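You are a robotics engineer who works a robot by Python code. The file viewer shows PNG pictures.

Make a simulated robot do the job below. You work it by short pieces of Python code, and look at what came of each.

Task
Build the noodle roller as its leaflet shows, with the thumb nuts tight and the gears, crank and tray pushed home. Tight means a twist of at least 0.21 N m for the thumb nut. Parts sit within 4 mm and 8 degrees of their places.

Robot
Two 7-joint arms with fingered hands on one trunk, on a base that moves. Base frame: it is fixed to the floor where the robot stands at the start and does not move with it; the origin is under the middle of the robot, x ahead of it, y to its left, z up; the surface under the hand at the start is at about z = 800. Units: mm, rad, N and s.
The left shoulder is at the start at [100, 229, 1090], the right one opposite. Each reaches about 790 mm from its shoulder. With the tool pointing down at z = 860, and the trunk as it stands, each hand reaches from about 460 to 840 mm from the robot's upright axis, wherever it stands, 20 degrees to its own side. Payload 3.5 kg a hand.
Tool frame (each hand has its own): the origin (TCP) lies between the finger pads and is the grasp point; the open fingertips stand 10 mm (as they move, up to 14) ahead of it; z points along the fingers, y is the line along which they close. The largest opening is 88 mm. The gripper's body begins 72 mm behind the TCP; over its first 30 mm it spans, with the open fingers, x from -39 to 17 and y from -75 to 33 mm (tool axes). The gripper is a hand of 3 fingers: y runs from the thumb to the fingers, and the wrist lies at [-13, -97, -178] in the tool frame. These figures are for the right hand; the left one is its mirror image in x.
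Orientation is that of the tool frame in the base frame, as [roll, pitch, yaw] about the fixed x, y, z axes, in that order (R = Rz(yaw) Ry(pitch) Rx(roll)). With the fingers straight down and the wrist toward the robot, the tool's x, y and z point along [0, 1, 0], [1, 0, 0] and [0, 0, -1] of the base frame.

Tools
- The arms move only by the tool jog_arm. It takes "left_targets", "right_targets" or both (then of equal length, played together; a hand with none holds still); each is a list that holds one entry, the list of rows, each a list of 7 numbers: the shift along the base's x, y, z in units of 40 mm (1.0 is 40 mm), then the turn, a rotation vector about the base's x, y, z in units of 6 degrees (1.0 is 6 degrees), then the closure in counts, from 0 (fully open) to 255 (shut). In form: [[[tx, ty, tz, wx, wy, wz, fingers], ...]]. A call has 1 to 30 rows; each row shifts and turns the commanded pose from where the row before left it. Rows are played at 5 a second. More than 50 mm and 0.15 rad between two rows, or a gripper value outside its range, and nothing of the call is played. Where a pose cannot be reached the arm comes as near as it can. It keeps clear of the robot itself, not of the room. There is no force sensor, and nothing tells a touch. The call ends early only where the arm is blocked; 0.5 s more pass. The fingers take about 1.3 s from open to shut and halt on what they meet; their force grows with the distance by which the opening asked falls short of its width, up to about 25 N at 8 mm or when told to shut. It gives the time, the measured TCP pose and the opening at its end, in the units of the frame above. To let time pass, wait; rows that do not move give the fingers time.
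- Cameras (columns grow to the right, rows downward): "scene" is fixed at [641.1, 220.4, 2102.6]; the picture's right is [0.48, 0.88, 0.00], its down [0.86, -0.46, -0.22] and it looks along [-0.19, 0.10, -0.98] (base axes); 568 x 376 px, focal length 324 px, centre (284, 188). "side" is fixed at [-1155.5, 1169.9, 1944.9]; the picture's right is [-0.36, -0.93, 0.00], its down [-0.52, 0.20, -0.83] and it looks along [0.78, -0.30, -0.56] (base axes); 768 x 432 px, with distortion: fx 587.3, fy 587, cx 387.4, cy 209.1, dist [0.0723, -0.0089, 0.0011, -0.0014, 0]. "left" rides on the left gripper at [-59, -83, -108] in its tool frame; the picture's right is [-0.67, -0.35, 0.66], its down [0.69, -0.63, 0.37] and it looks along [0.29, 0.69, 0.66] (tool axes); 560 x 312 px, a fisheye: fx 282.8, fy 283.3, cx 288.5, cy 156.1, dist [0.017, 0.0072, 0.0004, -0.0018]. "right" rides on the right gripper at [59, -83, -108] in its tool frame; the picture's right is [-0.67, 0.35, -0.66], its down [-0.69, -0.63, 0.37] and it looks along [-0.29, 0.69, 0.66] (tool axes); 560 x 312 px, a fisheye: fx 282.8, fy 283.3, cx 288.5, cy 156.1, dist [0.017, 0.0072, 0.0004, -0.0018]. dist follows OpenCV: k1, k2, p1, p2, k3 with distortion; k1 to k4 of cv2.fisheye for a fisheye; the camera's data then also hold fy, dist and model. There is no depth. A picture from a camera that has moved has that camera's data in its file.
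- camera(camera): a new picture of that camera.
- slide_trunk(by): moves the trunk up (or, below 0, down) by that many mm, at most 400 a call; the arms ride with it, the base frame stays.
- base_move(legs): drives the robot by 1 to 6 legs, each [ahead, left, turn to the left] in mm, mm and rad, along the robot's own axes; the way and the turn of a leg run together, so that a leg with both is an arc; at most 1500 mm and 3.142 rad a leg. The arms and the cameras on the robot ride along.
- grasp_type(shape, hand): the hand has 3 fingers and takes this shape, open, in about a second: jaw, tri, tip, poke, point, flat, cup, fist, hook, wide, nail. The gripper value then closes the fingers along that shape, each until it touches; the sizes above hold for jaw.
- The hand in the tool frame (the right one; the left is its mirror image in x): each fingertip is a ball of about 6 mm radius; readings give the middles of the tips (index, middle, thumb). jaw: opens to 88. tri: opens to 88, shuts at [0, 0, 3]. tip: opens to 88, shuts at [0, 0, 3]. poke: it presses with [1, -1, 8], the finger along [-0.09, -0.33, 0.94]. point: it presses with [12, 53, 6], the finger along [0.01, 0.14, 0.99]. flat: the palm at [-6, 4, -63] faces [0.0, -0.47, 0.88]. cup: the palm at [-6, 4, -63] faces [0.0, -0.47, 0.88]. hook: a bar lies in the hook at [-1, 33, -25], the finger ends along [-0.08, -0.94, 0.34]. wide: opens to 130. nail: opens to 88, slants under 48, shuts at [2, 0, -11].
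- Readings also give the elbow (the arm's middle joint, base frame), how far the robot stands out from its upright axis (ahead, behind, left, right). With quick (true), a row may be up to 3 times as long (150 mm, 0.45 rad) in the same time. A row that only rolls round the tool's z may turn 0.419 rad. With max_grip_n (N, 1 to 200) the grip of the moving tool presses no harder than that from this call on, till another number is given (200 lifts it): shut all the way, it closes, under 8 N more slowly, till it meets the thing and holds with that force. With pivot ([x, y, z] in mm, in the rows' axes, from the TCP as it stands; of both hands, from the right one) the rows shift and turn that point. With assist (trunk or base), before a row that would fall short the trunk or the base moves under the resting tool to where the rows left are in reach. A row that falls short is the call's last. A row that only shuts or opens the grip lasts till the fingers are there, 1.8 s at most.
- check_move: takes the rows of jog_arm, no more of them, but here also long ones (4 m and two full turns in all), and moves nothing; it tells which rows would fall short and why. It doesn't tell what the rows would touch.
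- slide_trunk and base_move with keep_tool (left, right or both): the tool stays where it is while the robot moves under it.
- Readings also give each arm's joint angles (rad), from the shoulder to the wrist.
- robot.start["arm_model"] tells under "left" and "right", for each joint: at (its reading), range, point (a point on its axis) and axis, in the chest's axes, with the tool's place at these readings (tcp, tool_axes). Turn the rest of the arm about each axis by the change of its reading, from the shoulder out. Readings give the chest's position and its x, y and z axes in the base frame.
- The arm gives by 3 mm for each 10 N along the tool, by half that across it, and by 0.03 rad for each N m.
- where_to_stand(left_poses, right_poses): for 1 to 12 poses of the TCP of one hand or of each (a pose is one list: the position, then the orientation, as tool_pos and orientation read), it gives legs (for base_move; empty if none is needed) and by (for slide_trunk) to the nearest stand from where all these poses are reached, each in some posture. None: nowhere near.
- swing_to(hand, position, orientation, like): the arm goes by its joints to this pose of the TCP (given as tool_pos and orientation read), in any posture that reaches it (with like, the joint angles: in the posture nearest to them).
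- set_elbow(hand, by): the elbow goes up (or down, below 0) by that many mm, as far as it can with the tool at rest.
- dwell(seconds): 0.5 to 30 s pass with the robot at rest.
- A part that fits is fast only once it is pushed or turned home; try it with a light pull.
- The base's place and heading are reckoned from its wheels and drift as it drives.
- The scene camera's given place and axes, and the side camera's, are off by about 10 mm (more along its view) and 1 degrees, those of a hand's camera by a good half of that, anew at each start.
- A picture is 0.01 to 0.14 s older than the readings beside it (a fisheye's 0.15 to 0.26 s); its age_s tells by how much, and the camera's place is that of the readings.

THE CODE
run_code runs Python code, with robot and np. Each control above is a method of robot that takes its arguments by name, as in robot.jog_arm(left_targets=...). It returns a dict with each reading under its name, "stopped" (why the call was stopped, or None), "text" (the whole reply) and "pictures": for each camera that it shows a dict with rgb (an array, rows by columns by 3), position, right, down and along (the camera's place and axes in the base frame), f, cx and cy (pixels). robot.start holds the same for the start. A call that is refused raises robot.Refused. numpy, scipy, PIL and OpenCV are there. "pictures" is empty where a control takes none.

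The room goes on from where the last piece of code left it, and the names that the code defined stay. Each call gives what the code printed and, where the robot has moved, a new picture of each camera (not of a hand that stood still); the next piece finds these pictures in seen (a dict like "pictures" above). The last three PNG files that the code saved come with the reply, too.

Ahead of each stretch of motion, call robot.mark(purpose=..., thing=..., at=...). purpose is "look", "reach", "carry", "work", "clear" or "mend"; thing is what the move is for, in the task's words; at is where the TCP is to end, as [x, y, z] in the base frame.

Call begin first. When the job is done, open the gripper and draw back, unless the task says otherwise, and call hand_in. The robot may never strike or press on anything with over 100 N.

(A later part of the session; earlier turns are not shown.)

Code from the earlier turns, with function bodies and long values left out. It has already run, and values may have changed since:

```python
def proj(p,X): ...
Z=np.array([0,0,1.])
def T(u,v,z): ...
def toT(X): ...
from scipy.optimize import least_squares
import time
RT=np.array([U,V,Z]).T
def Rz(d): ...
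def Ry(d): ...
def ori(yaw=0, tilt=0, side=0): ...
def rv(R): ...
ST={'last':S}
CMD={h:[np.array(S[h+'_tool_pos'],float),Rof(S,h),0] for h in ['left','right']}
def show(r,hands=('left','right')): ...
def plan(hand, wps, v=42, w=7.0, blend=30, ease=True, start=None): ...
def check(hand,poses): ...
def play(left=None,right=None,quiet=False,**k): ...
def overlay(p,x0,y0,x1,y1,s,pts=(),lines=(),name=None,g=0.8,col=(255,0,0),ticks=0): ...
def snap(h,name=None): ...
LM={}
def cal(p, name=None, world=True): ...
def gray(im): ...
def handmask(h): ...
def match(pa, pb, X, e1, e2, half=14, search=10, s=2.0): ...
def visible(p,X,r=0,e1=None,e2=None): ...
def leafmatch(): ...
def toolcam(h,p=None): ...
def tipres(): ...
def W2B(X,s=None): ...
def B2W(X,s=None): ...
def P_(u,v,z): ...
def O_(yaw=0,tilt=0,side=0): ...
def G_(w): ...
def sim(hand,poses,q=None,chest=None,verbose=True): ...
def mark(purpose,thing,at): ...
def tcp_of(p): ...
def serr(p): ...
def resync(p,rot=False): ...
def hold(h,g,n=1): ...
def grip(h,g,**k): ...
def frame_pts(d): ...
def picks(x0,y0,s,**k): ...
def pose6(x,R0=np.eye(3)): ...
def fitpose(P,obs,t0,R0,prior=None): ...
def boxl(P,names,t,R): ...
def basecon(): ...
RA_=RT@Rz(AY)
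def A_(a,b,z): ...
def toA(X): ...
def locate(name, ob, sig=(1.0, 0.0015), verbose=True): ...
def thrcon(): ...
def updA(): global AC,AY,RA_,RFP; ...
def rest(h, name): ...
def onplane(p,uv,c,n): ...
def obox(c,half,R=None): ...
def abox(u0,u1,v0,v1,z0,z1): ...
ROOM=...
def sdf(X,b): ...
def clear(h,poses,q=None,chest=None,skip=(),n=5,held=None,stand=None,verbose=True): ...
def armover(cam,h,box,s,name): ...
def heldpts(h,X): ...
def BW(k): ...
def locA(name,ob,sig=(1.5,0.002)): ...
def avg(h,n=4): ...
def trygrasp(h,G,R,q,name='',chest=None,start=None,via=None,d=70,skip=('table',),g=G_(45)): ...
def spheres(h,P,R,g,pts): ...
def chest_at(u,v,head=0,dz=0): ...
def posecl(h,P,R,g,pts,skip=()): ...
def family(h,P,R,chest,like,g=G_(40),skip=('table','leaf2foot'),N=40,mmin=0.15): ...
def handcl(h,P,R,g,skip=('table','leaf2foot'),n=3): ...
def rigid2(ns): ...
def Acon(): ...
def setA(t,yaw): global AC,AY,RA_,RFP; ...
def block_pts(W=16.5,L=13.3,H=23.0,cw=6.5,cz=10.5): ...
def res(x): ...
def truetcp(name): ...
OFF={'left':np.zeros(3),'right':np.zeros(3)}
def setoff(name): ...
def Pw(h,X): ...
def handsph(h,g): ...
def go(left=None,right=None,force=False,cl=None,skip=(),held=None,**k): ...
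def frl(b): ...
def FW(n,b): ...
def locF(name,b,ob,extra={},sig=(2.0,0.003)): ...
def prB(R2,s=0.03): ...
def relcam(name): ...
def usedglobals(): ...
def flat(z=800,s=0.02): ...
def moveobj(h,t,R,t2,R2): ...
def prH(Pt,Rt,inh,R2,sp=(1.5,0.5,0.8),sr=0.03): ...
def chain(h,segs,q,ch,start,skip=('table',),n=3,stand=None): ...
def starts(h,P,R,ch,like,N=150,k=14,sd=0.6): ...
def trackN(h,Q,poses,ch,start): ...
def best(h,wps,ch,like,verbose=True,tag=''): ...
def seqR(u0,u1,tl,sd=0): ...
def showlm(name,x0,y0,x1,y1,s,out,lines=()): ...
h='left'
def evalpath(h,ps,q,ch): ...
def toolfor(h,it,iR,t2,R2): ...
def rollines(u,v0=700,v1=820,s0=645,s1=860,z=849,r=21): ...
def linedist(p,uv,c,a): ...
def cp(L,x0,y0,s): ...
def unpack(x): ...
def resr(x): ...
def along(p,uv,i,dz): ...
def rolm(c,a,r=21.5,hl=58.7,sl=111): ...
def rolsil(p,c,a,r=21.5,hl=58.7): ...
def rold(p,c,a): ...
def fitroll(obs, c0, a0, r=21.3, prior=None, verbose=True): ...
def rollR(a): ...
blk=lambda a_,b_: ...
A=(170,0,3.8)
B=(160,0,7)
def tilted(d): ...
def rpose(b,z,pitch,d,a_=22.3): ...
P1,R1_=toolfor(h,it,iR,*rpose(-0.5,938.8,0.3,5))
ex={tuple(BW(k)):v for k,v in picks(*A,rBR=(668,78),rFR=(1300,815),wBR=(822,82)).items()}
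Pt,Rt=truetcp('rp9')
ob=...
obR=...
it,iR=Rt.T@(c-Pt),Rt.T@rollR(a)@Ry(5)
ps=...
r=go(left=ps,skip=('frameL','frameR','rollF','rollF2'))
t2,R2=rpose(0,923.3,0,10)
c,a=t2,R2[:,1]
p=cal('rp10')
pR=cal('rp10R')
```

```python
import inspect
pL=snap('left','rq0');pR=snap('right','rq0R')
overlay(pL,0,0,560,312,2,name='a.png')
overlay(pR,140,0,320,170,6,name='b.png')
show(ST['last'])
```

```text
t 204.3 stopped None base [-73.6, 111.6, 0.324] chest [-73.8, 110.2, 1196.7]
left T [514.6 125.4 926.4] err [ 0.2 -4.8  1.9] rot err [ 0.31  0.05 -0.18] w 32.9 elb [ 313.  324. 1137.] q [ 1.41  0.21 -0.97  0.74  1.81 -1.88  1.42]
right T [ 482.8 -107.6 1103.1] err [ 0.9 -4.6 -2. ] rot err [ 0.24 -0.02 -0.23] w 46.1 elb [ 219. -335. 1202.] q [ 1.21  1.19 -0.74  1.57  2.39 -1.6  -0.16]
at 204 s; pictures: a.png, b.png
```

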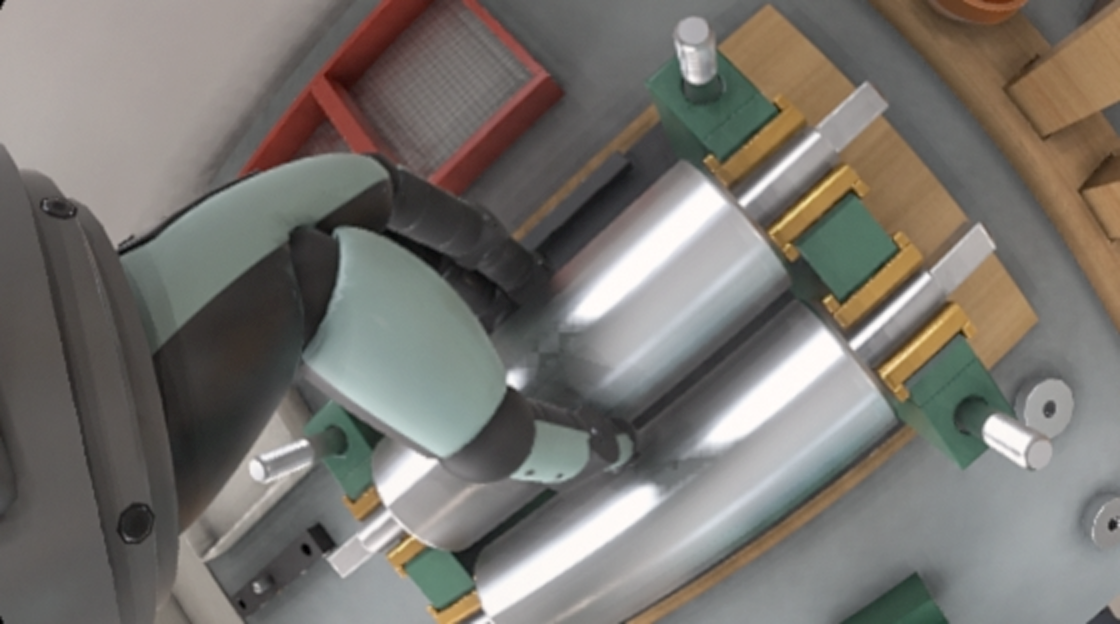

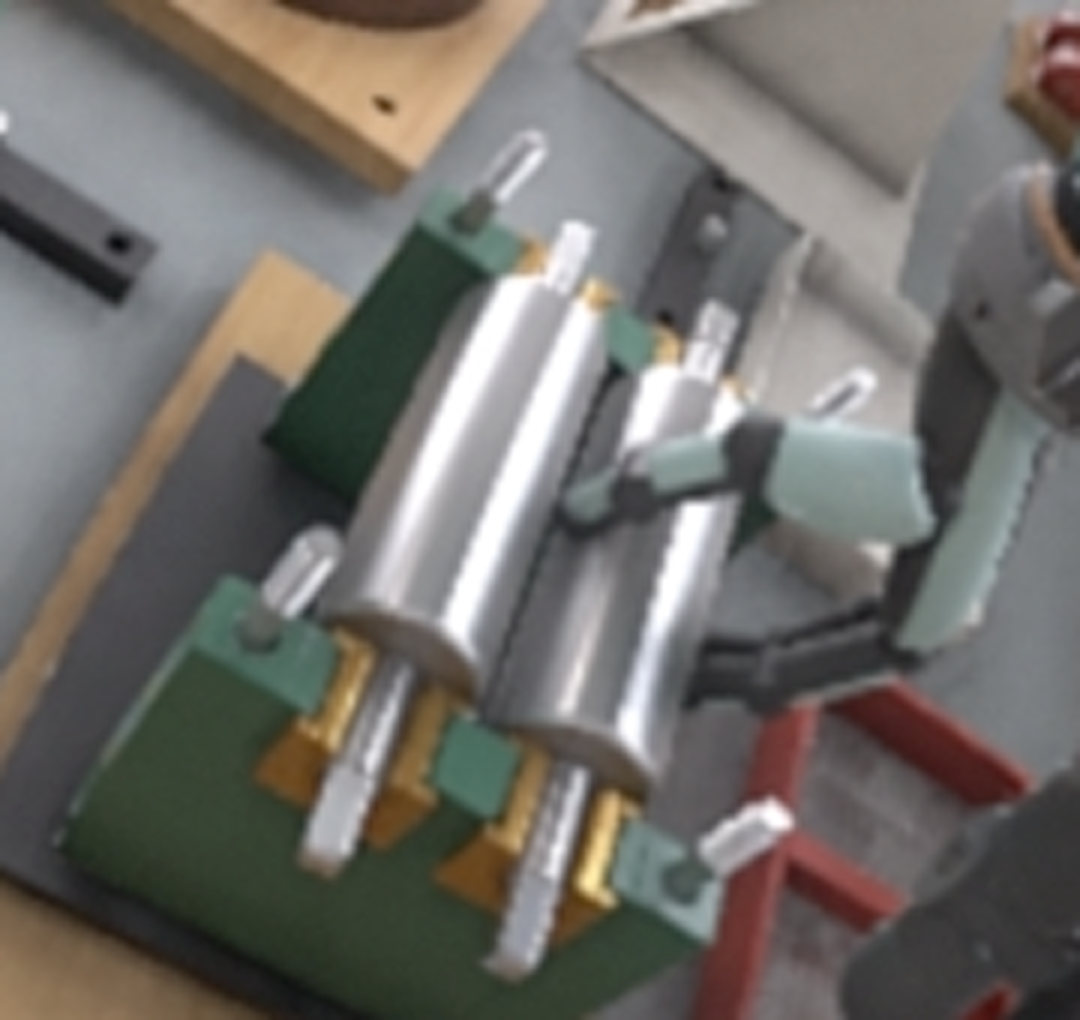

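```python
P,R,g=CMD['left']
zt=R[:,2]
mark('clear','rear roller',P-zt*55+Z*8)
ps=[(P-Z*1.0,R,G_(47))]
r=play(left=[(P,R,G_(47))],max_grip_n=17)
print(r['left_fingertips'])
pL=rest('left','rq1');pR=snap('right','rq1R')
overlay(pL,0,0,560,312,2,name='a.png')
overlay(pR,140,0,320,170,6,name='b.png')
```

```text
t 205.5 stopped None base [-73.6, 111.6, 0.324] chest [-74.4, 111.3, 1196.8]
left T [516.2 126.1 925.9] err [ 1.8 -4.1  1.4] rot err [ 0.36  0.11 -0.24] w 48.3 elb [ 316.  322. 1139.] q [ 1.42  0.2  -0.97  0.73  1.81 -1.88  1.4 ]
[[-5.0, 30.3, 4.0], [10.6, 30.2, 3.4], [-0.4, -30.6, 1.8]]
left settled [513.9 127.2 925.9] err [-0.5 -2.8  1.4] [ 0.23  0.18 -0.22]
at 206 s; pictures: scene, left, side, a.png, b.png
```

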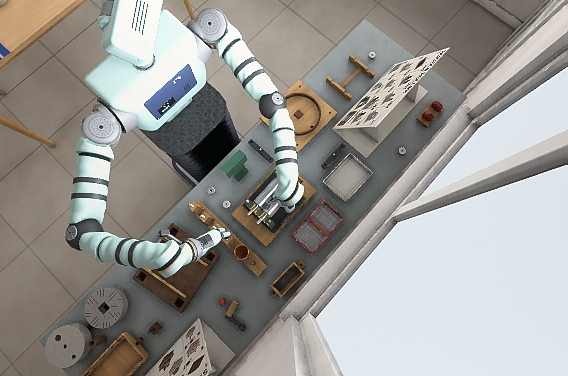

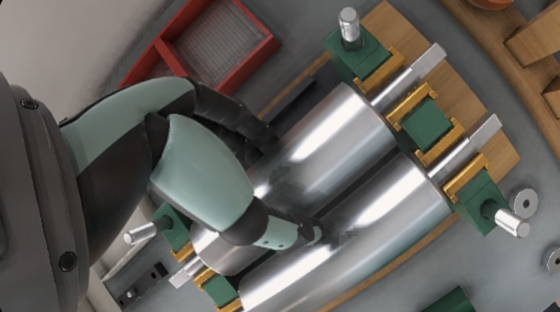

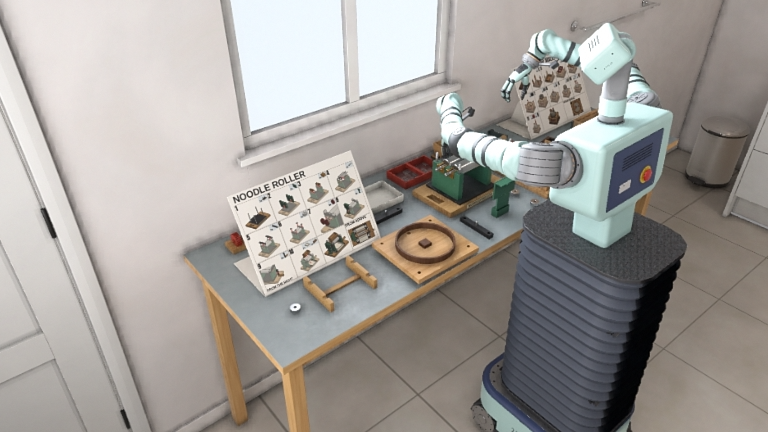

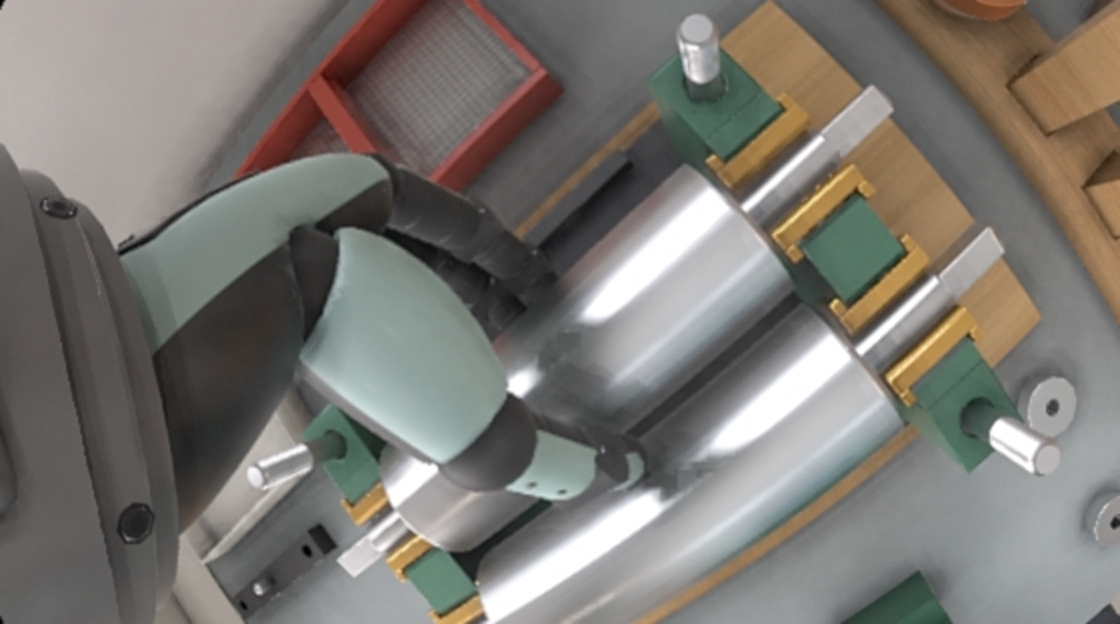

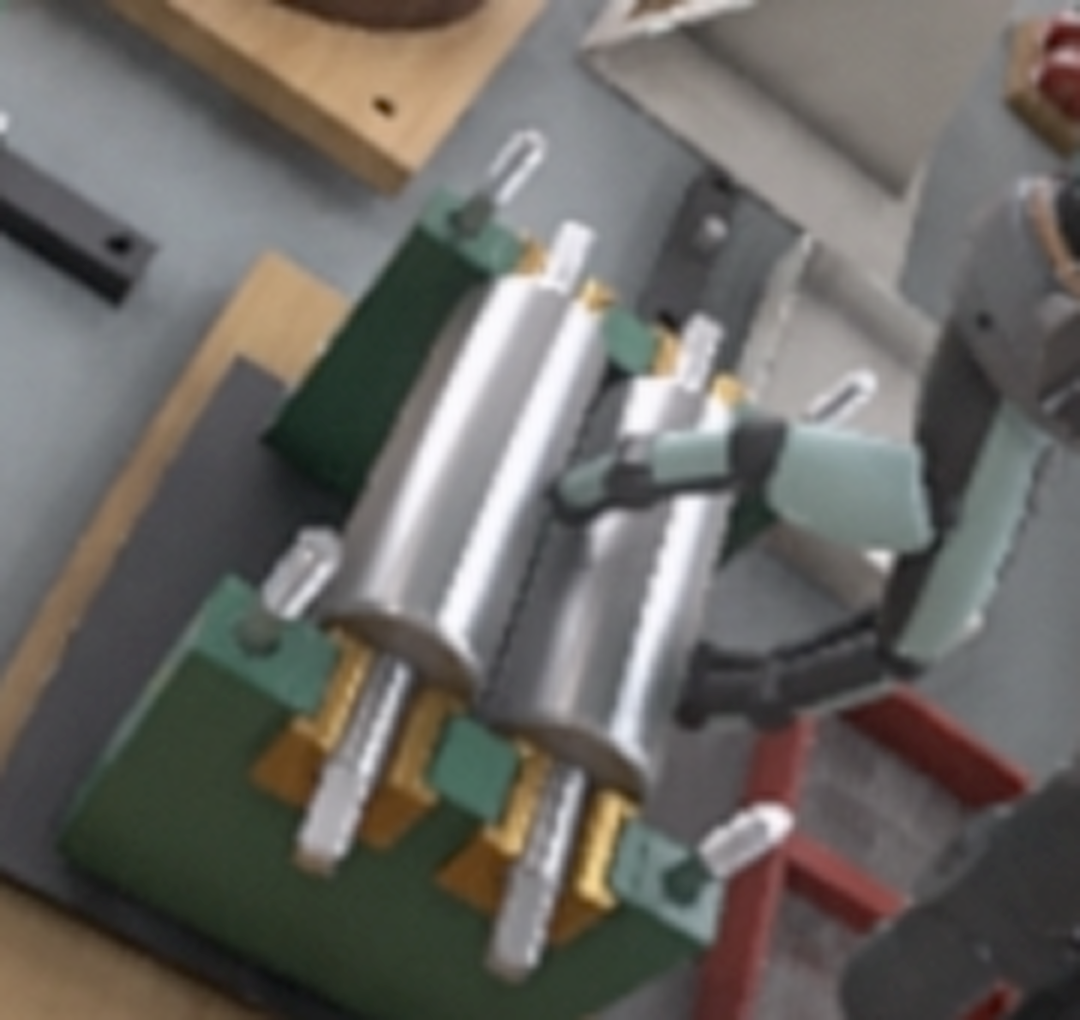

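```python
print(list(ROOM.keys()))
print({k:toT(v).round(1) for k,v in LM.items()})
```

```text
['leaflet', 'leafback', 'wall', 'sill', 'table', 'guard', 'mill', 'rack', 'posts', 'rackpin', 'tray', 'sieve', 'hopper', 'millbase', 'leaf2', 'wood', 'frameL', 'rod-54-74', 'rod-5474', 'rod54-74', 'rod5474', 'frameR', 'postpins', 'bowl', 'leaf2foot', 'crank', 'redcap', 'ring', 'cradle', 'cradleR', 'cradleL', 'rollF', 'rollF2']
{'wBL': array([586.3, 277.9, 824.5]), 'kBL': array([521.2, 267.5, 824.5]), 'kBR': array([521.6, 241. , 824.5]), 'kFR': array([460.6, 240.2, 824.5]), 'kFL': array([460.2, 266.8, 824.5]), 'pBL': array([575.4, 221.9, 831.2]), 'f1R': array([495.4, 350. , 900.2]), 'f1L': array([492.9, 457.8, 900.3]), 'tBR': array([503.7, 395.5, 900.1]), 'tFR': array([485. , 395.5, 899.1]), 'tFL': array([484.4, 412.4, 898.6]), 'tBL': array([503.8, 412.5, 899.8]), 'f2R': array([741.4, 427.4, 899.4]), 'c2L': array([540.6, 492.5, 814.8]), 'c2P': array([540.4, 438.7, 829. ]), 'lfoot': array([647.5, 526.8, 802.4]), 'lBR': array([454.6, 529.4, 804.1]), 'svBL': array([741.7, 266.2, 829.8]), 'mBR': array([400.6, 366.2, 832.9]), 'mIn': array([392.9, 466.9, 825.3]), 'mcBR': array([424. , 343.2, 833.8]), 'f1bR': array([486.2, 338.9, 800.1]), 'f1bL': array([483.2, 468.8, 799.7]), 'wFL': array([396.1, 275.5, 824.5]), 'c2R': array([540.2, 384.6, 815. ]), 'svBR': array([740.5,  77.3, 829. ]), 'rBL': array([546.8, 201.5, 966.2]), 'hL': array([735.3,  19.9, 809. ]), 'pFL': array([407.2, 219.8, 831.2]), 'm0BL': array([410.1, 533. , 834.4]), 'm0cBL': array([434.4, 555. , 831.8]), 'rFL': array([438.1, 200.1, 966.2]), 'wBR': array([590. , -22. , 824.5]), 'wFR': array([399.8, -24.4, 824.5]), 'rFR': array([440. ,  51.3, 966.2]), 'rBR': array([548.7,  52.7, 966.2]), 'n1': array([355.7,  -8.7, 815.3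]), '_L25_25': array([464.6, 557.3, 823.6]), '_L25_121': array([515. , 553.4, 910. ]), '_L57_89': array([499.7, 584.4, 882.3]), '_L57_153': array([531.3, 584.5, 936.7]), '_L89_25': array([467.8, 615.7, 827.9]), '_L89_57': array([483.5, 615.8, 855.3]), '_L89_89': array([499.6, 615.8, 882.3]), '_L89_121': array([515.8, 615.8, 909.2]), '_L89_217': array([563.1, 615.9, 990.8]), '_L121_25': array([468.5, 647.3, 826.4]), '_L121_57': array([483.7, 647.3, 854.9]), '_L121_89': array([499.8, 647.4, 882.1]), '_L121_185': array([547.7, 647.3, 963.6]), '_L121_217': array([563.4, 647.3, 990.8]), '_L121_249': array([ 578.8,  647.3, 1017.9]), '_L153_25': array([467.9, 678.9, 827.2]), '_L153_57': array([483.6, 678.8, 854.9]), '_L153_89': array([499.7, 678.8, 882. ]), '_L153_121': array([516.2, 678.8, 908.6]), '_L153_153': array([532.3, 678.9, 936. ]), '_L153_217': array([563.6, 678.8, 990.7]), '_L153_249': array([ 579.4,  678.8, 1017.9]), '_L185_25': array([468.3, 710.8, 826.3]), '_L185_57': array([483.9, 710.6, 854.2]), '_L185_89': array([500.3, 710.7, 881.3]), '_L185_121': array([516.1, 710.6, 908.9]), '_L185_185': array([547.9, 710.5, 963.5]), '_L185_217': array([564.2, 710.6, 990.6]), '_L185_249': array([ 580. ,  710.5, 1018. ]), '_L185_281': array([ 595.1,  710.3, 1045.1]), '_L217_25': array([468.2, 742.6, 826.1]), '_L217_89': array([500.3, 742.6, 881.1]), '_L217_185': array([548.5, 742.6, 963.3]), '_L217_217': array([563.4, 748.3, 988.9]), '_L217_249': array([ 580.3,  748.8, 1017.4]), '_L217_281': array([ 596.8,  748.8, 1045.3]), '_L249_57': array([485.1, 774.7, 849.8]), '_L249_89': array([500.8, 775. , 878.3]), '_L249_121': array([517. , 775.1, 906.1]), '_L249_153': array([533.2, 775.2, 933.8]), '_L249_217': array([563.5, 780.4, 989. ]), '_L249_249': array([ 579.9,  780.2, 1016.6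]), '_L249_281': array([ 596.1,  780.1, 1044.1]), '_L281_25': array([468.8, 806.9, 821.6]), '_L281_57': array([485.6, 806.8, 848.9]), '_L281_121': array([517.3, 807.1, 905.8]), '_L281_153': array([533.7, 807.1, 933.5]), '_L281_185': array([547.9, 807.4, 962.1]), '_L281_217': array([564.4, 807.4, 989.5]), '_L281_249': array([ 580.2,  812.4, 1016.6]), '_L281_281': array([ 596.5,  812.3, 1044.2]), '_L313_89': array([501.2, 839.3, 877.7]), '_L313_185': array([549. , 839.4, 961.7]), '_L313_217': array([565. , 839.4, 989.4]), '_L313_249': array([ 579.8,  839.4, 1017.1]), '_L313_281': array([ 596.9,  844.5, 1044.2]), '_L345_25': array([468.9, 871.6, 820.8]), '_L345_89': array([500.3, 871.4, 878.3]), '_L345_249': array([ 580.4,  871.3, 1017.1]), '_L345_281': array([ 594.6,  871.2, 1044.7]), '_L377_25': array([469.1, 904.4, 820.2]), '_L377_121': array([516.8, 903.8, 905.9]), '_L409_25': array([469.1, 937.1, 820. ]), '_L409_185': array([549.4, 936.1, 961.5]), 'f1tBR': array([504.8, 339.5, 901.1]), 'f1tFR': array([485.2, 339.3, 900. ]), 'f1tFL': array([482.5, 467.7, 900.8]), 'c1B': array([354.8, 249.9, 814.9]), 'bFL': array([438.1, 200.1, 831.2]), 'bBL': array([546.8, 201.5, 831.2]), 'bFR': array([440. ,  51.3, 831.2]), 'bBR': array([548.7,  52.7, 831.2]), 'eFL': array([438.2, 200.1, 946.6]), 'eBL': array([546.9, 201.6, 946.6]), 'f2L': array([738.8, 535.1, 901.2]), 'n2': array([270.2, -10.7, 816. ]), 'c1F': array([246. , 252.1, 816.2]), 'nL': array([358.1, 913.5, 816.2]), 'lTR': array([ 607.8,  526.2, 1065. ]), 'lTL': array([ 607.9,  946.1, 1065.7]), 'lBL': array([459. , 949.5, 805.2]), 'hR': array([ 729.7, -129.9,  808. ]), 'pin': array([598.3, -98.2, 914.6]), 'post1': array([472.2, -98.8, 950.1]), 'rkBL': array([644.6, -73.9, 820.5]), 'rkBR': array([ 642.6, -125.9,  822.5]), 'ArBR':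 array([547.9,  52.7, 966.9]), 'AwBR': array([589.1, -21.7, 825.6]), 'AwFR': array([399.6, -24.1, 825.1]), 'ApBR': array([578.6,  33.2, 832.1]), 'nB': array([737.1, 646.6, 816. ]), 'ArFL': array([438.2, 200.7, 966.9]), 'ArBL': array([546.8, 201.7, 967.1]), 'ArFR': array([440.2,  51.4, 967. ]), 'ApFL': array([407.8, 219.8, 831.7]), 'ApBL': array([576.3, 222. , 831.7]), 'ApFR': array([409.6,  31.3, 832.3])}
at 206 s; pictures: none, as the robot has not moved
```

```python
print(ROOM['rollF'],ROOM['rollF2'],toT(ROOM['guard'][0]),ROOM['guard'][1])
ROOM['rollR']=(A_(22.3,0,923),ROOM['rollF'][1],ROOM['rollF'][2]);ROOM['rollR2']=(A_(22.3,0,923),ROOM['rollF2'][1],ROOM['rollF2'][2])
OFF['left']=T(1,-3.0,1.5)
P,R,g=CMD['left'];zt=R[:,2]
Rc=ori(-91,0,0)
w=[(P-zt*45+Z*4,R,G_(50)),(Pw('left',T(500,165,1010)),ori(-10,-22,0),G_(48)),(Pw('left',T(380,240,1000)),ori(-60,-5,0),G_(44)),(Pw('left',T(300,251,930)),Rc,G_(42)),(Pw('left',T(300,251,865)),Rc,G_(42))]
ps=plan('left',w,v=32,w=7,blend=30) if True else None
ok,q1=sim('left',ps);clear('left',ps,n=8,skip=('rollR','rollR2'));print(check('left',ps))
# onward
st=[w[-1][0],Rc,G_(42)]
w2=[(Pw('left',T(300,251,814)),Rc,255),(Pw('left',T(300,251,900)),Rc,255),(Pw('left',T(400,225,1000)),ori(-89.3),255),(Pw('left',A_(0,74.5,1000)),ori(-89.3),255),(Pw('left',A_(0,74.5,945)),ori(-89.3),255)]
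ps2=plan('left',w2,v=32,w=7,blend=20,start=st);ok,q2=sim('left',ps2,q=q1);clear('left',ps2,q=q1,n=8)
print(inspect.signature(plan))
```

```text
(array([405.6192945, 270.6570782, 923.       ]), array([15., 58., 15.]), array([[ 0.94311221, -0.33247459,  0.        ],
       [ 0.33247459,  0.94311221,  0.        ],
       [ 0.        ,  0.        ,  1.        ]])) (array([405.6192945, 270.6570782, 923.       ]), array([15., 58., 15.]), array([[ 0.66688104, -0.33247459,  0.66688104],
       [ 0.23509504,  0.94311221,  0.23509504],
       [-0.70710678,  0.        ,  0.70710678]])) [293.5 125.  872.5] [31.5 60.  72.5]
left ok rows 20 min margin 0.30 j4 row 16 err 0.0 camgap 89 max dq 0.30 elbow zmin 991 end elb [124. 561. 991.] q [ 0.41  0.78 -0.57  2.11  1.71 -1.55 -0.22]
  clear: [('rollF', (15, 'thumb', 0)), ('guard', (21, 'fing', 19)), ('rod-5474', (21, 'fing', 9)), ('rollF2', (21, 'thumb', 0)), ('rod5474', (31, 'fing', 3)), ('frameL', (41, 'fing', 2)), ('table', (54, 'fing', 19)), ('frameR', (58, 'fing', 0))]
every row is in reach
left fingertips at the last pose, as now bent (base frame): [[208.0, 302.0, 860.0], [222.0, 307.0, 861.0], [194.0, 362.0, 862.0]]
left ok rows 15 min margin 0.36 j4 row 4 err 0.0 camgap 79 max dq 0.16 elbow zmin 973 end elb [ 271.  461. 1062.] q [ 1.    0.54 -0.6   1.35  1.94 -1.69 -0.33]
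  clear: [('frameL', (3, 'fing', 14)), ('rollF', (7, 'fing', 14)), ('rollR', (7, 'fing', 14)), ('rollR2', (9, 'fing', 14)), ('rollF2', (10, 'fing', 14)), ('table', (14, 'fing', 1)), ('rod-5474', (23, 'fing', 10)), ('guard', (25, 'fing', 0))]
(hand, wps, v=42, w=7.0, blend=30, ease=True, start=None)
at 206 s; pictures: scene, side
```

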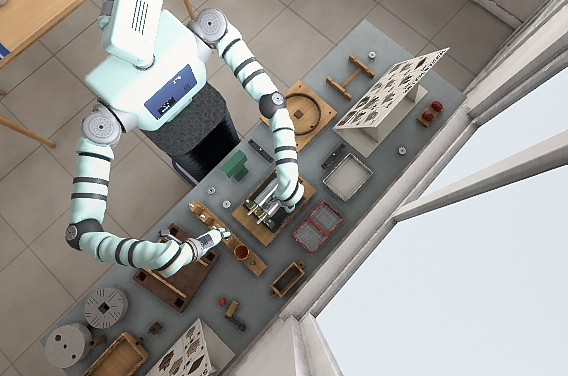

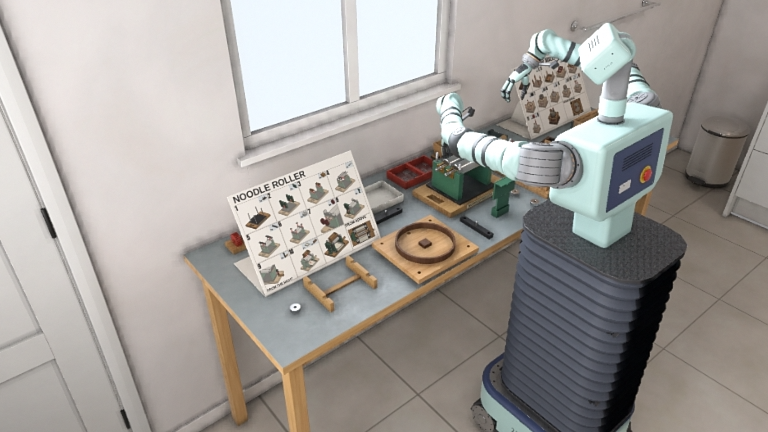

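```python
P,R,g=CMD['left'];zt=R[:,2]
ps=plan('left',[(P-zt*45+Z*4,R,G_(50)),(P-zt*55+Z*30,R,G_(50))],v=28,blend=15)
go(left=ps,cl=8,skip=('rollR','rollR2'))
mark('reach','cap',T(300,251,814))
w=[(Pw('left',T(500,175,1020)),ori(-14,-22,0),G_(48)),(Pw('left',T(380,245,1005)),ori(-60,-5,0),G_(44)),(Pw('left',T(300,251,930)),Rc,G_(42)),(Pw('left',T(300,251,865)),Rc,G_(42))]
ps=plan('left',w,v=36,w=7.5,blend=30)
go(left=ps,cl=15)
pL=rest('left','c1a');pR=snap('right','c1aR')
showlm('c1a',0,0,560,312,2,'a.png')
overlay(pR,140,0,320,170,6,name='b.png')
```

```text
left NOT OK rows 4 min margin 0.16 j4 row 2 err 1.6 camgap 102 max dq 0.24 elbow zmin 1147 end elb [ 310.  266. 1202.] q [ 1.66  0.08 -0.91  0.25  1.87 -1.91  1.16]
  clear: [('rollF', (13, 'thumb', 0)), ('rollF2', (19, 'thumb', 0)), ('frameL', (41, 'fing', 0)), ('rod5474', (42, 'palm', 0))]
left hand would fall short: row 4 (row 4: the arm is stretched; short by 12.0 mm and 0.0 rad; the last pose is in reach with the trunk moved by -50.0 mm; with assist the robot looks for a place from which the rows are in reach)
Traceback (most recent call last):
  File "code171", line 3, in <module>
    go(left=ps,cl=8,skip=('rollR','rollR2'))
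    ~~^^^^^^^^^^^^^^^^^^^^^^^^^^^^^^^^^^^^^^
  File "code78", line 10, in go
    if not ok and not force: raise RuntimeError('path not ok')
                             ^^^^^^^^^^^^^^^^^^^^^^^^^^^^^^^^^
RuntimeError: path not ok
at 206 s; pictures: scene, side
```

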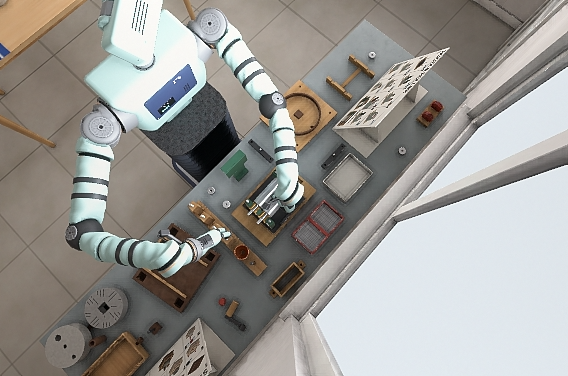

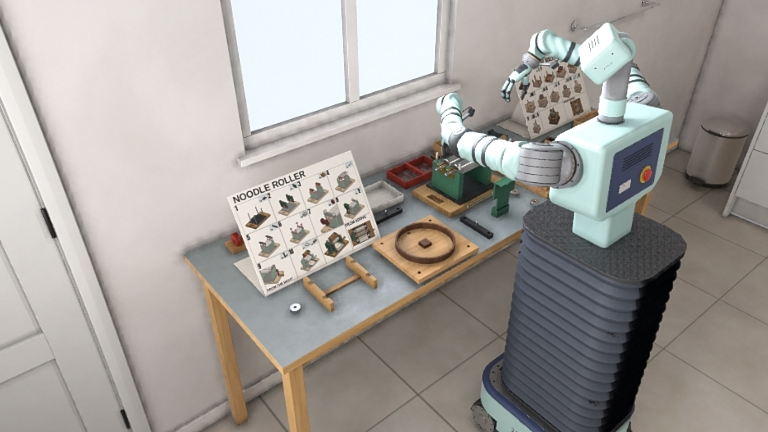

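```python
P,R,g=CMD['left'];zt=R[:,2]
ps=plan('left',[(P-zt*22+Z*1,ori(5,-35,0),G_(52)),(P-zt*36+Z*28,ori(0,-24,0),G_(52))],v=22,w=6,blend=12)
ok,q1=sim('left',ps);print(clear('left',ps,n=6));print(check('left',ps))
w=[(Pw('left',T(495,175,1020)),ori(-18,-16,0),G_(48)),(Pw('left',T(380,245,1005)),ori(-60,-5,0),G_(44)),(Pw('left',T(300,251,930)),Rc,G_(42)),(Pw('left',T(300,251,865)),Rc,G_(42))]
ps2=plan('left',w,v=36,w=7.5,blend=30,start=ps[-1]);sim('left',ps2,q=q1);clear('left',ps2,q=q1)
# fingertip distance to the rear roller axis on the way
for p_,R_,g_ in ps:
    wv=88*(1-g_/255)/2+6
    tips=[B2W(p_)+OFF['left']+R_@np.array(x) for x in([-5,wv,4],[10,wv,3.4],[0,-wv,2])]
    print([ (np.hypot(toA(t)[0]-22.3,t[2]-923).round(1),np.hypot(toA(t)[0]+22.3,t[2]-923).round(1)) for t in tips])
```

```text
left ok rows 5 min margin 0.61 j2 row 0 err 0.0 camgap 102 max dq 0.12 elbow zmin 1142 end elb [ 322.  353. 1160.] q [ 1.46  0.32 -1.    1.    1.69 -1.86  1.49]
  clear: [('rollR', (5, 'fing', 0)), ('rollF', (6, 'thumb', 0)), ('rollR2', (6, 'fing', 0)), ('rollF2', (13, 'thumb', 0)), ('rod5474', (40, 'palm', 0)), ('frameL', (41, 'fing', 0))]
[('rollR', (5, 'fing', 0)), ('rollF', (6, 'thumb', 0)), ('rollR2', (6, 'fing', 0)), ('rollF2', (13, 'thumb', 0)), ('rod5474', (40, 'palm', 0)), ('frameL', (41, 'fing', 0))]
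every row is in reach
left fingertips at the last pose, as now bent (base frame): [[493.0, 298.0, 966.0], [489.0, 312.0, 967.0], [439.0, 285.0, 993.0]]
left ok rows 16 min margin 0.30 j4 row 12 err 0.0 camgap 92 max dq 0.21 elbow zmin 1003 end elb [ 131.  569. 1003.] q [ 0.44  0.83 -0.62  2.11  1.71 -1.48 -0.23]
  clear: [('guard', (21, 'fing', 15)), ('rod-5474', (29, 'fing', 6)), ('rod5474', (36, 'fing', 1)), ('rollR', (38, 'fing', 0)), ('rollR2', (43, 'fing', 0))]
[(np.float64(29.7), np.float64(73.0)), (np.float64(29.1), np.float64(72.4)), (np.float64(33.9), np.float64(36.4))]
[(np.float64(38.0), np.float64(82.5)), (np.float64(37.4), np.float64(81.9)), (np.float64(42.8), np.float64(50.5))]
[(np.float64(47.0), np.float64(89.7)), (np.float64(47.0), np.float64(89.5)), (np.float64(53.9), np.float64(62.2))]
[(np.float64(59.1), np.float64(98.6)), (np.float64(59.6), np.float64(99.0)), (np.float64(65.6), np.float64(74.0))]
[(np.float64(65.3), np.float64(103.2)), (np.float64(65.9), np.float64(103.9)), (np.float64(70.9), np.float64(79.3))]
at 206 s; pictures: scene, side
```

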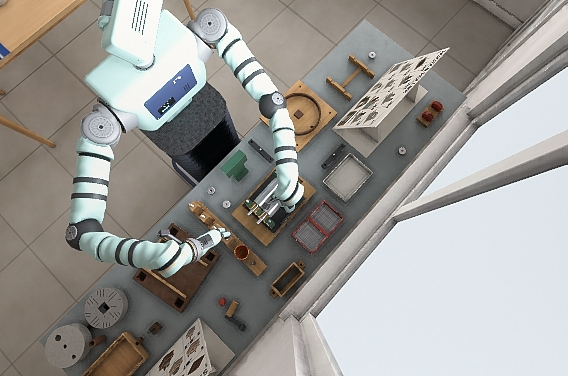

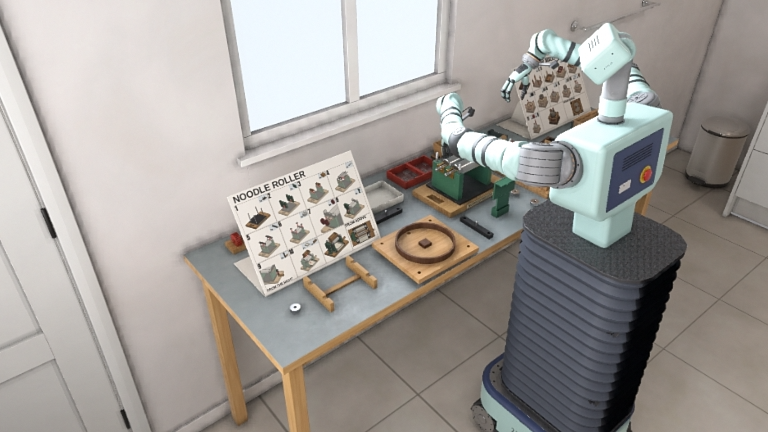

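```python
mark('clear','rear roller',ps[-1][0])
go(left=ps)
mark('reach','cap',T(300,251,814))
go(left=ps2,cl=15)
pL=rest('left','c1a');pR=snap('right','c1aR')
showlm('c1a',0,0,560,312,2,'a.png')
overlay(pR,140,0,320,170,6,name='b.png')
```

```text
left ok rows 5 min margin 0.61 j2 row 0 err 0.0 camgap 102 max dq 0.12 elbow zmin 1142 end elb [ 322.  353. 1160.] q [ 1.46  0.32 -1.    1.    1.69 -1.86  1.49]
  clear: [('rollR', (5, 'fing', 0)), ('rollF', (6, 'thumb', 0)), ('rollR2', (6, 'fing', 0)), ('rollF2', (13, 'thumb', 0))]
t 206.9 stopped None base [-73.6, 111.6, 0.324] chest [-75.1, 111.3, 1197.4]
left T [536.4 127.6 982.3] err [ 0.  -5.8  1.5] rot err [0.17 0.16 0.1 ] w 52.8 elb [ 319.  353. 1162.] q [ 1.47  0.31 -1.    1.    1.69 -1.88  1.51]
left ok rows 16 min margin 0.30 j4 row 12 err 0.0 camgap 91 max dq 0.21 elbow zmin 1002 end elb [ 130.  568. 1002.] q [ 0.44  0.82 -0.62  2.11  1.71 -1.48 -0.23]
  clear: [('guard', (21, 'fing', 15)), ('rod-5474', (29, 'fing', 6)), ('rod5474', (36, 'fing', 1)), ('rollR', (38, 'fing', 0))]
t 211.2 stopped None base [-73.6, 111.6, 0.324] chest [-76.5, 111.3, 1198.8]
left T [300.9 250.6 863.7] err [ 2.  -3.4  0.2] rot err [ 0.09 -0.17  0.06] w 41.3 elb [128. 567. 998.] q [ 0.44  0.8  -0.61  2.11  1.7  -1.51 -0.22]
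left settled [299.8 250.5 864.7] err [ 0.8 -3.5  1.2] [ 0.03 -0.21  0.03]
at 211 s; pictures: scene, left, side, a.png, b.png
```

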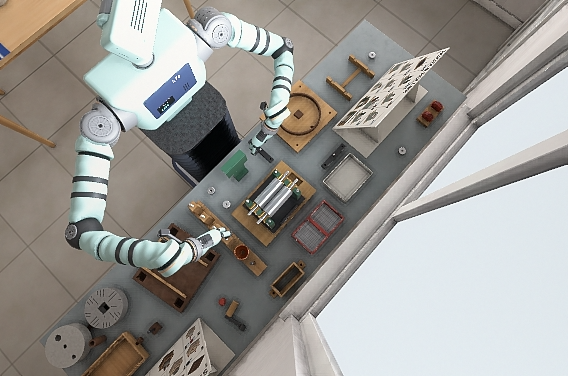

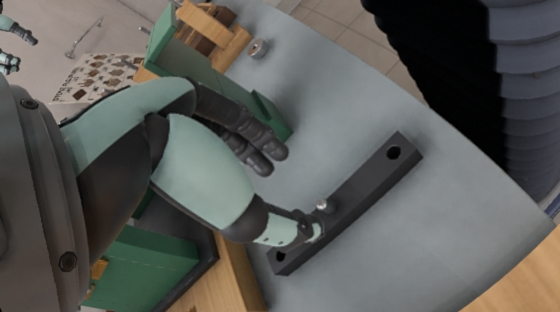

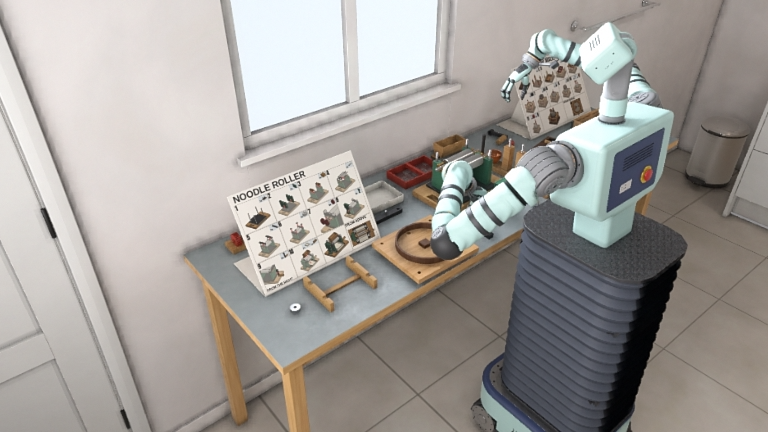

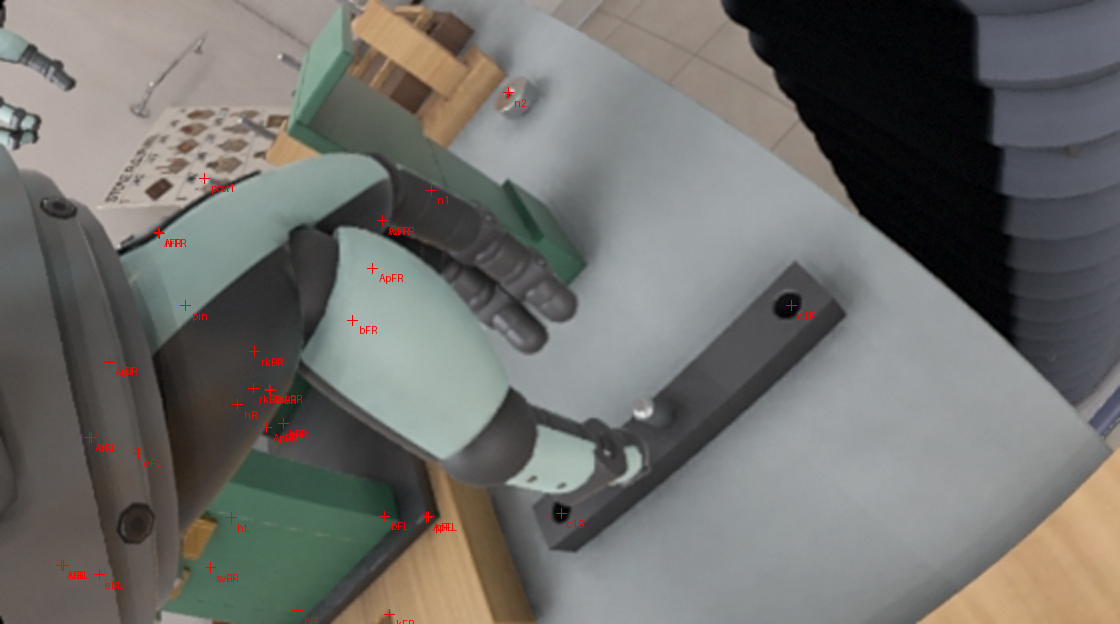

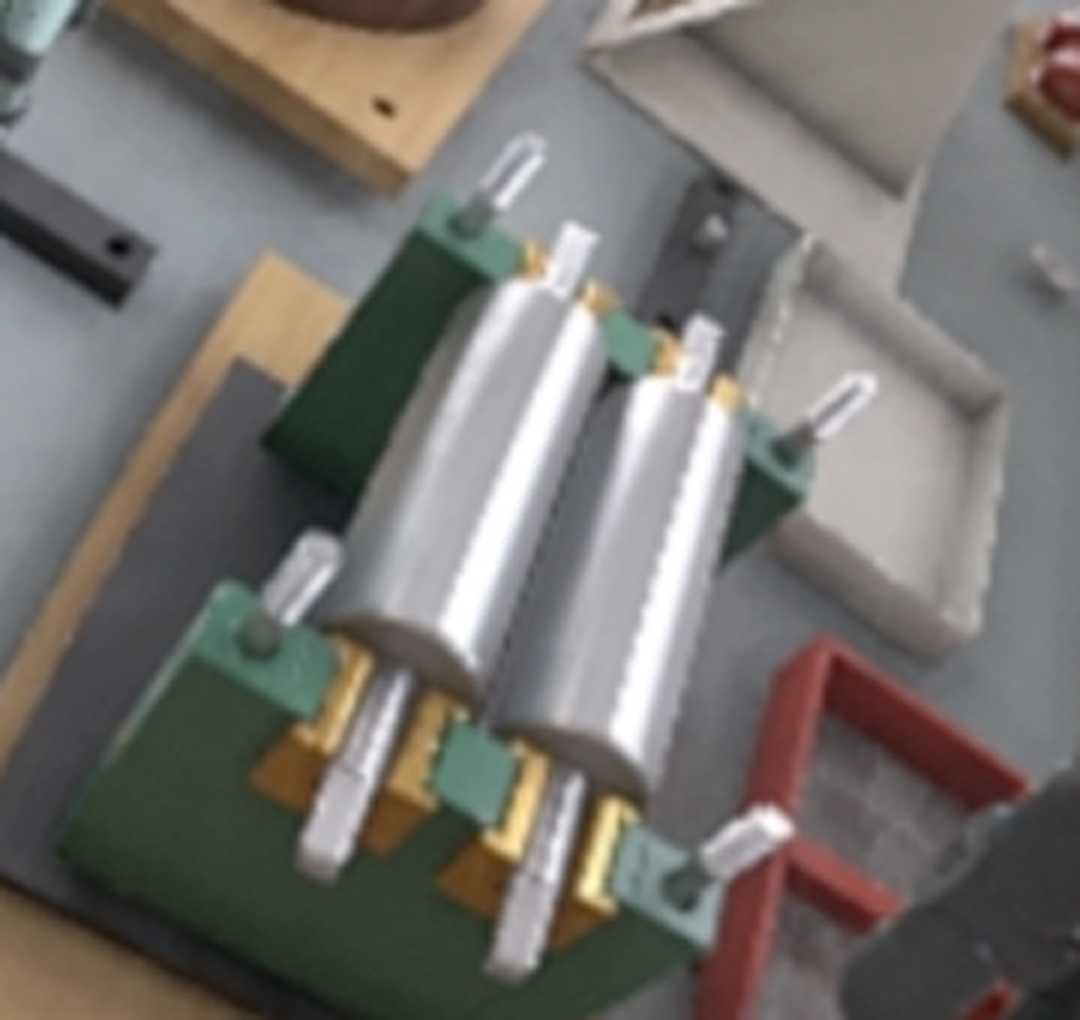

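```python
p=cal('c1a')
overlay(p,360,120,440,190,12,name='a.png',g=0.55,ticks=10)
overlay(p,255,185,345,285,10,name='b.png',g=0.55,ticks=10)
```

```text
at 211 s; pictures: a.png, b.png
```

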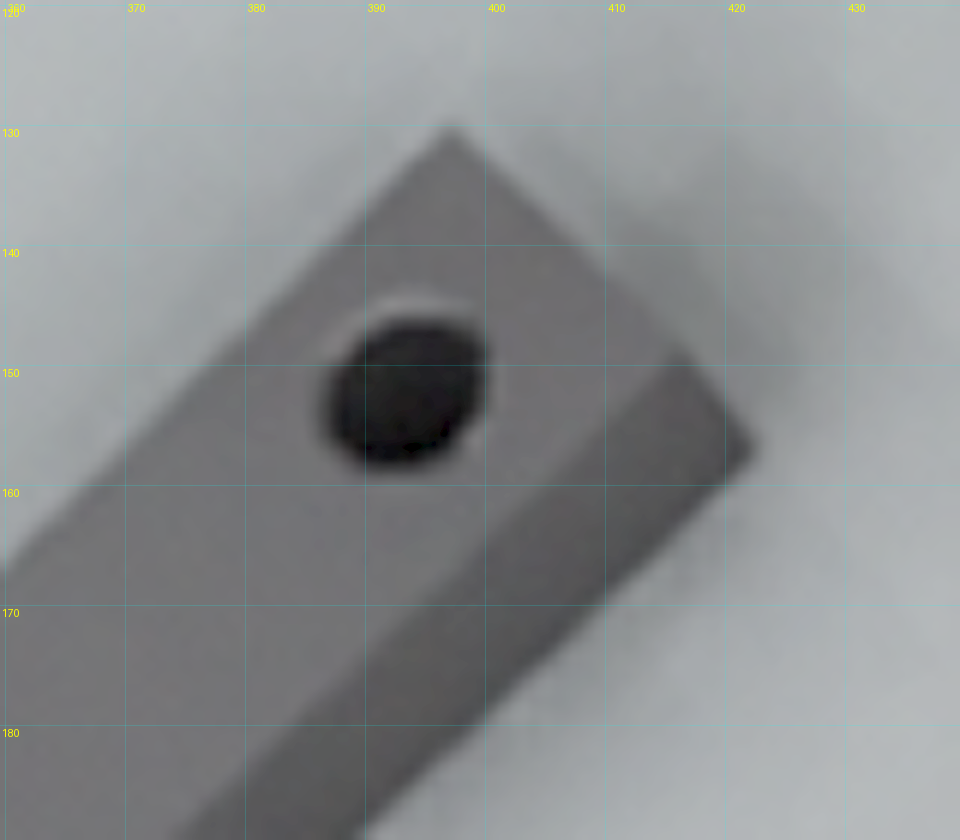

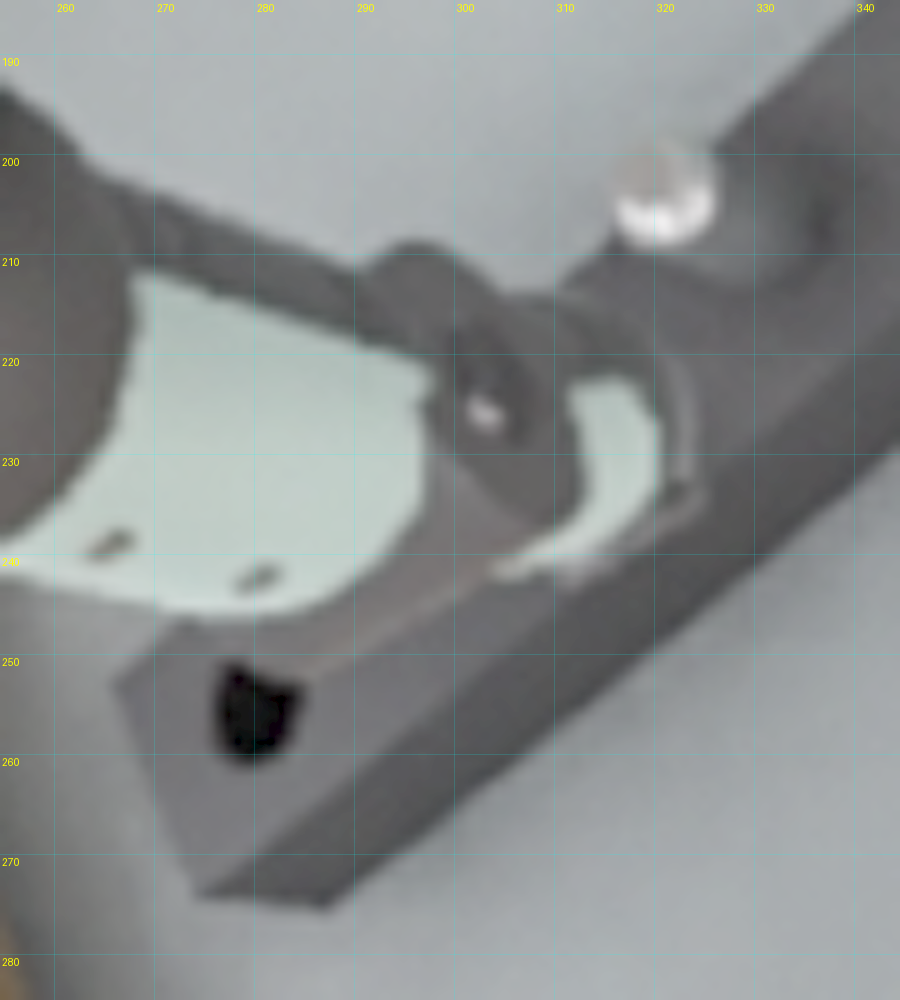

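```python
ob={**picks(360,120,12,FR=(452,120),FL=(682,345),FLb=(760,450),hF=(405,390)),**picks(255,185,10,BR=(110,685),BL=(192,897),BLb=(330,912),hB=(258,712),pin=(660,185))}
def capP(L,W,H,Hp=15):
    return dict(FR=np.array([-L/2,-W/2,0]),FL=np.array([-L/2,W/2,0]),FLb=np.array([-L/2,W/2,-H]),FRb=np.array([-L/2,-W/2,-H]),BR=np.array([L/2,-W/2,0]),BL=np.array([L/2,W/2,0]),BLb=np.array([L/2,W/2,-H]),BRb=np.array([L/2,-W/2,-H]),hF=np.array([-54.2,0,0]),hB=np.array([54.2,0,0]),pin=np.array([0,0,Hp]))
p=cal('c1a')
def rs_(x):
    Pc=capP(*x[4:8]);R=RT@Rz(x[3]);t=T(*x[:3])
    return (proj(p,[R@Pc[n]+t for n in ob])-np.array(list(ob.values()))).ravel()
s=least_squares(rs_,[300,251,816,-1,131,19.5,16,15]);print(s.x.round(2),s.fun.round(1))
print(toT(truetcp('c1a')[0]),toT(B2W(CMD['left'][0])))
```

```text
[300.91 248.62 814.02  -0.51 132.14  19.55  14.99  15.07] [ 0.1  0.3 -0.1 -0.2  0.1  0.1  0.  -0.2  0.1  0.1  0.3  0.3 -0.1  0.1 -0.3 -0.7 -0.1  0.1]
[299.83808046 250.46621205 864.67038959] [299.  254.  863.5]
at 211 s; pictures: none, as the robot has not moved
```

```python
CP=capP(132,19.6,15,15)
OFF['left']=T(0.8,-3.5,1.2)
Rc=ori(-90.6,0,0)
tg=Pw('left',T(301.6,248.3,813.5))
ps=plan('left',[(tg+Z*12,Rc,G_(38)),(tg,Rc,G_(34))],v=22,blend=6)
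go(left=ps,max_grip_n=11)
time.sleep(0.4)
grip('left',255,max_grip_n=11)
pL=snap('left','c1b');serr(pL)
mark('carry','cap',A_(0,74.5,945))
ps=plan('left',[(tg+Z*25,Rc,255)],v=12)
go(left=ps)
pL=rest('left','c1c')
overlay(cal('c1b'),200,60,520,312,3,name='a.png',g=0.6)
overlay(cal('c1c'),200,60,520,312,3,name='b.png',g=0.6)
```

```text
left ok rows 4 min margin 0.43 j4 row 0 err 0.0 camgap 90 max dq 0.05 elbow zmin 976 end elb [110. 550. 976.] q [ 0.36  0.73 -0.63  1.98  1.61 -1.44 -0.37]
  clear: [('table', (3, 'fing', 3)), ('guard', (20, 'fing', 1)), ('mill', (58, 'thumb', 3)), ('ring', (62, 'wrist', 3))]
t 212.6 stopped None base [-73.6, 111.6, 0.324] chest [-77.0, 111.7, 1198.0]
left T [301.2 249.5 813.1] err [ 0.5 -2.4  0.8] rot err [ 0.03 -0.11  0.18] w 33.4 elb [111. 548. 975.] q [ 0.36  0.73 -0.63  2.    1.6  -1.45 -0.35]
t 214.1 stopped None base [-73.6, 111.6, 0.324] chest [-77.0, 111.8, 1197.9]
left T [301.1 249.4 812.7] err [ 0.4 -2.4  0.4] rot err [ 0.03 -0.11  0.18] w 15.6 elb [111. 548. 975.] q [ 0.36  0.73 -0.63  2.    1.6  -1.45 -0.35]
[[-4.7, 12.1, 2.8], [8.6, 14.3, 3.4], [-0.1, -15.6, 2.8]]
left settled [301.2 248.9 813.5] err [ 0.4 -2.9  1.2] [-0.06 -0.17  0.04]
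left ok rows 4 min margin 0.47 j4 row 3 err 0.0 camgap 90 max dq 0.02 elbow zmin 977 end elb [119. 557. 986.] q [ 0.4   0.76 -0.62  2.04  1.65 -1.48 -0.3 ]
  clear: [('table', (8, 'fing', 0)), ('guard', (24, 'knuck', 0)), ('mill', (62, 'thumb', 0)), ('ring', (66, 'wrist', 0))]
t 215.2 stopped None base [-73.6, 111.6, 0.324] chest [-77.0, 111.8, 1198.0]
left T [299.6 248.2 838.7] err [-1.1 -3.6  1.4] rot err [ 0.03 -0.11  0.18] w 15.5 elb [122. 556. 986.] q [ 0.4   0.76 -0.63  2.06  1.64 -1.48 -0.27]
left settled [300.1 248.  838.6] err [-0.7 -3.8  1.3] [-0.17 -0.14  0.03]
at 215 s; pictures: scene, left, side, a.png, b.png
```

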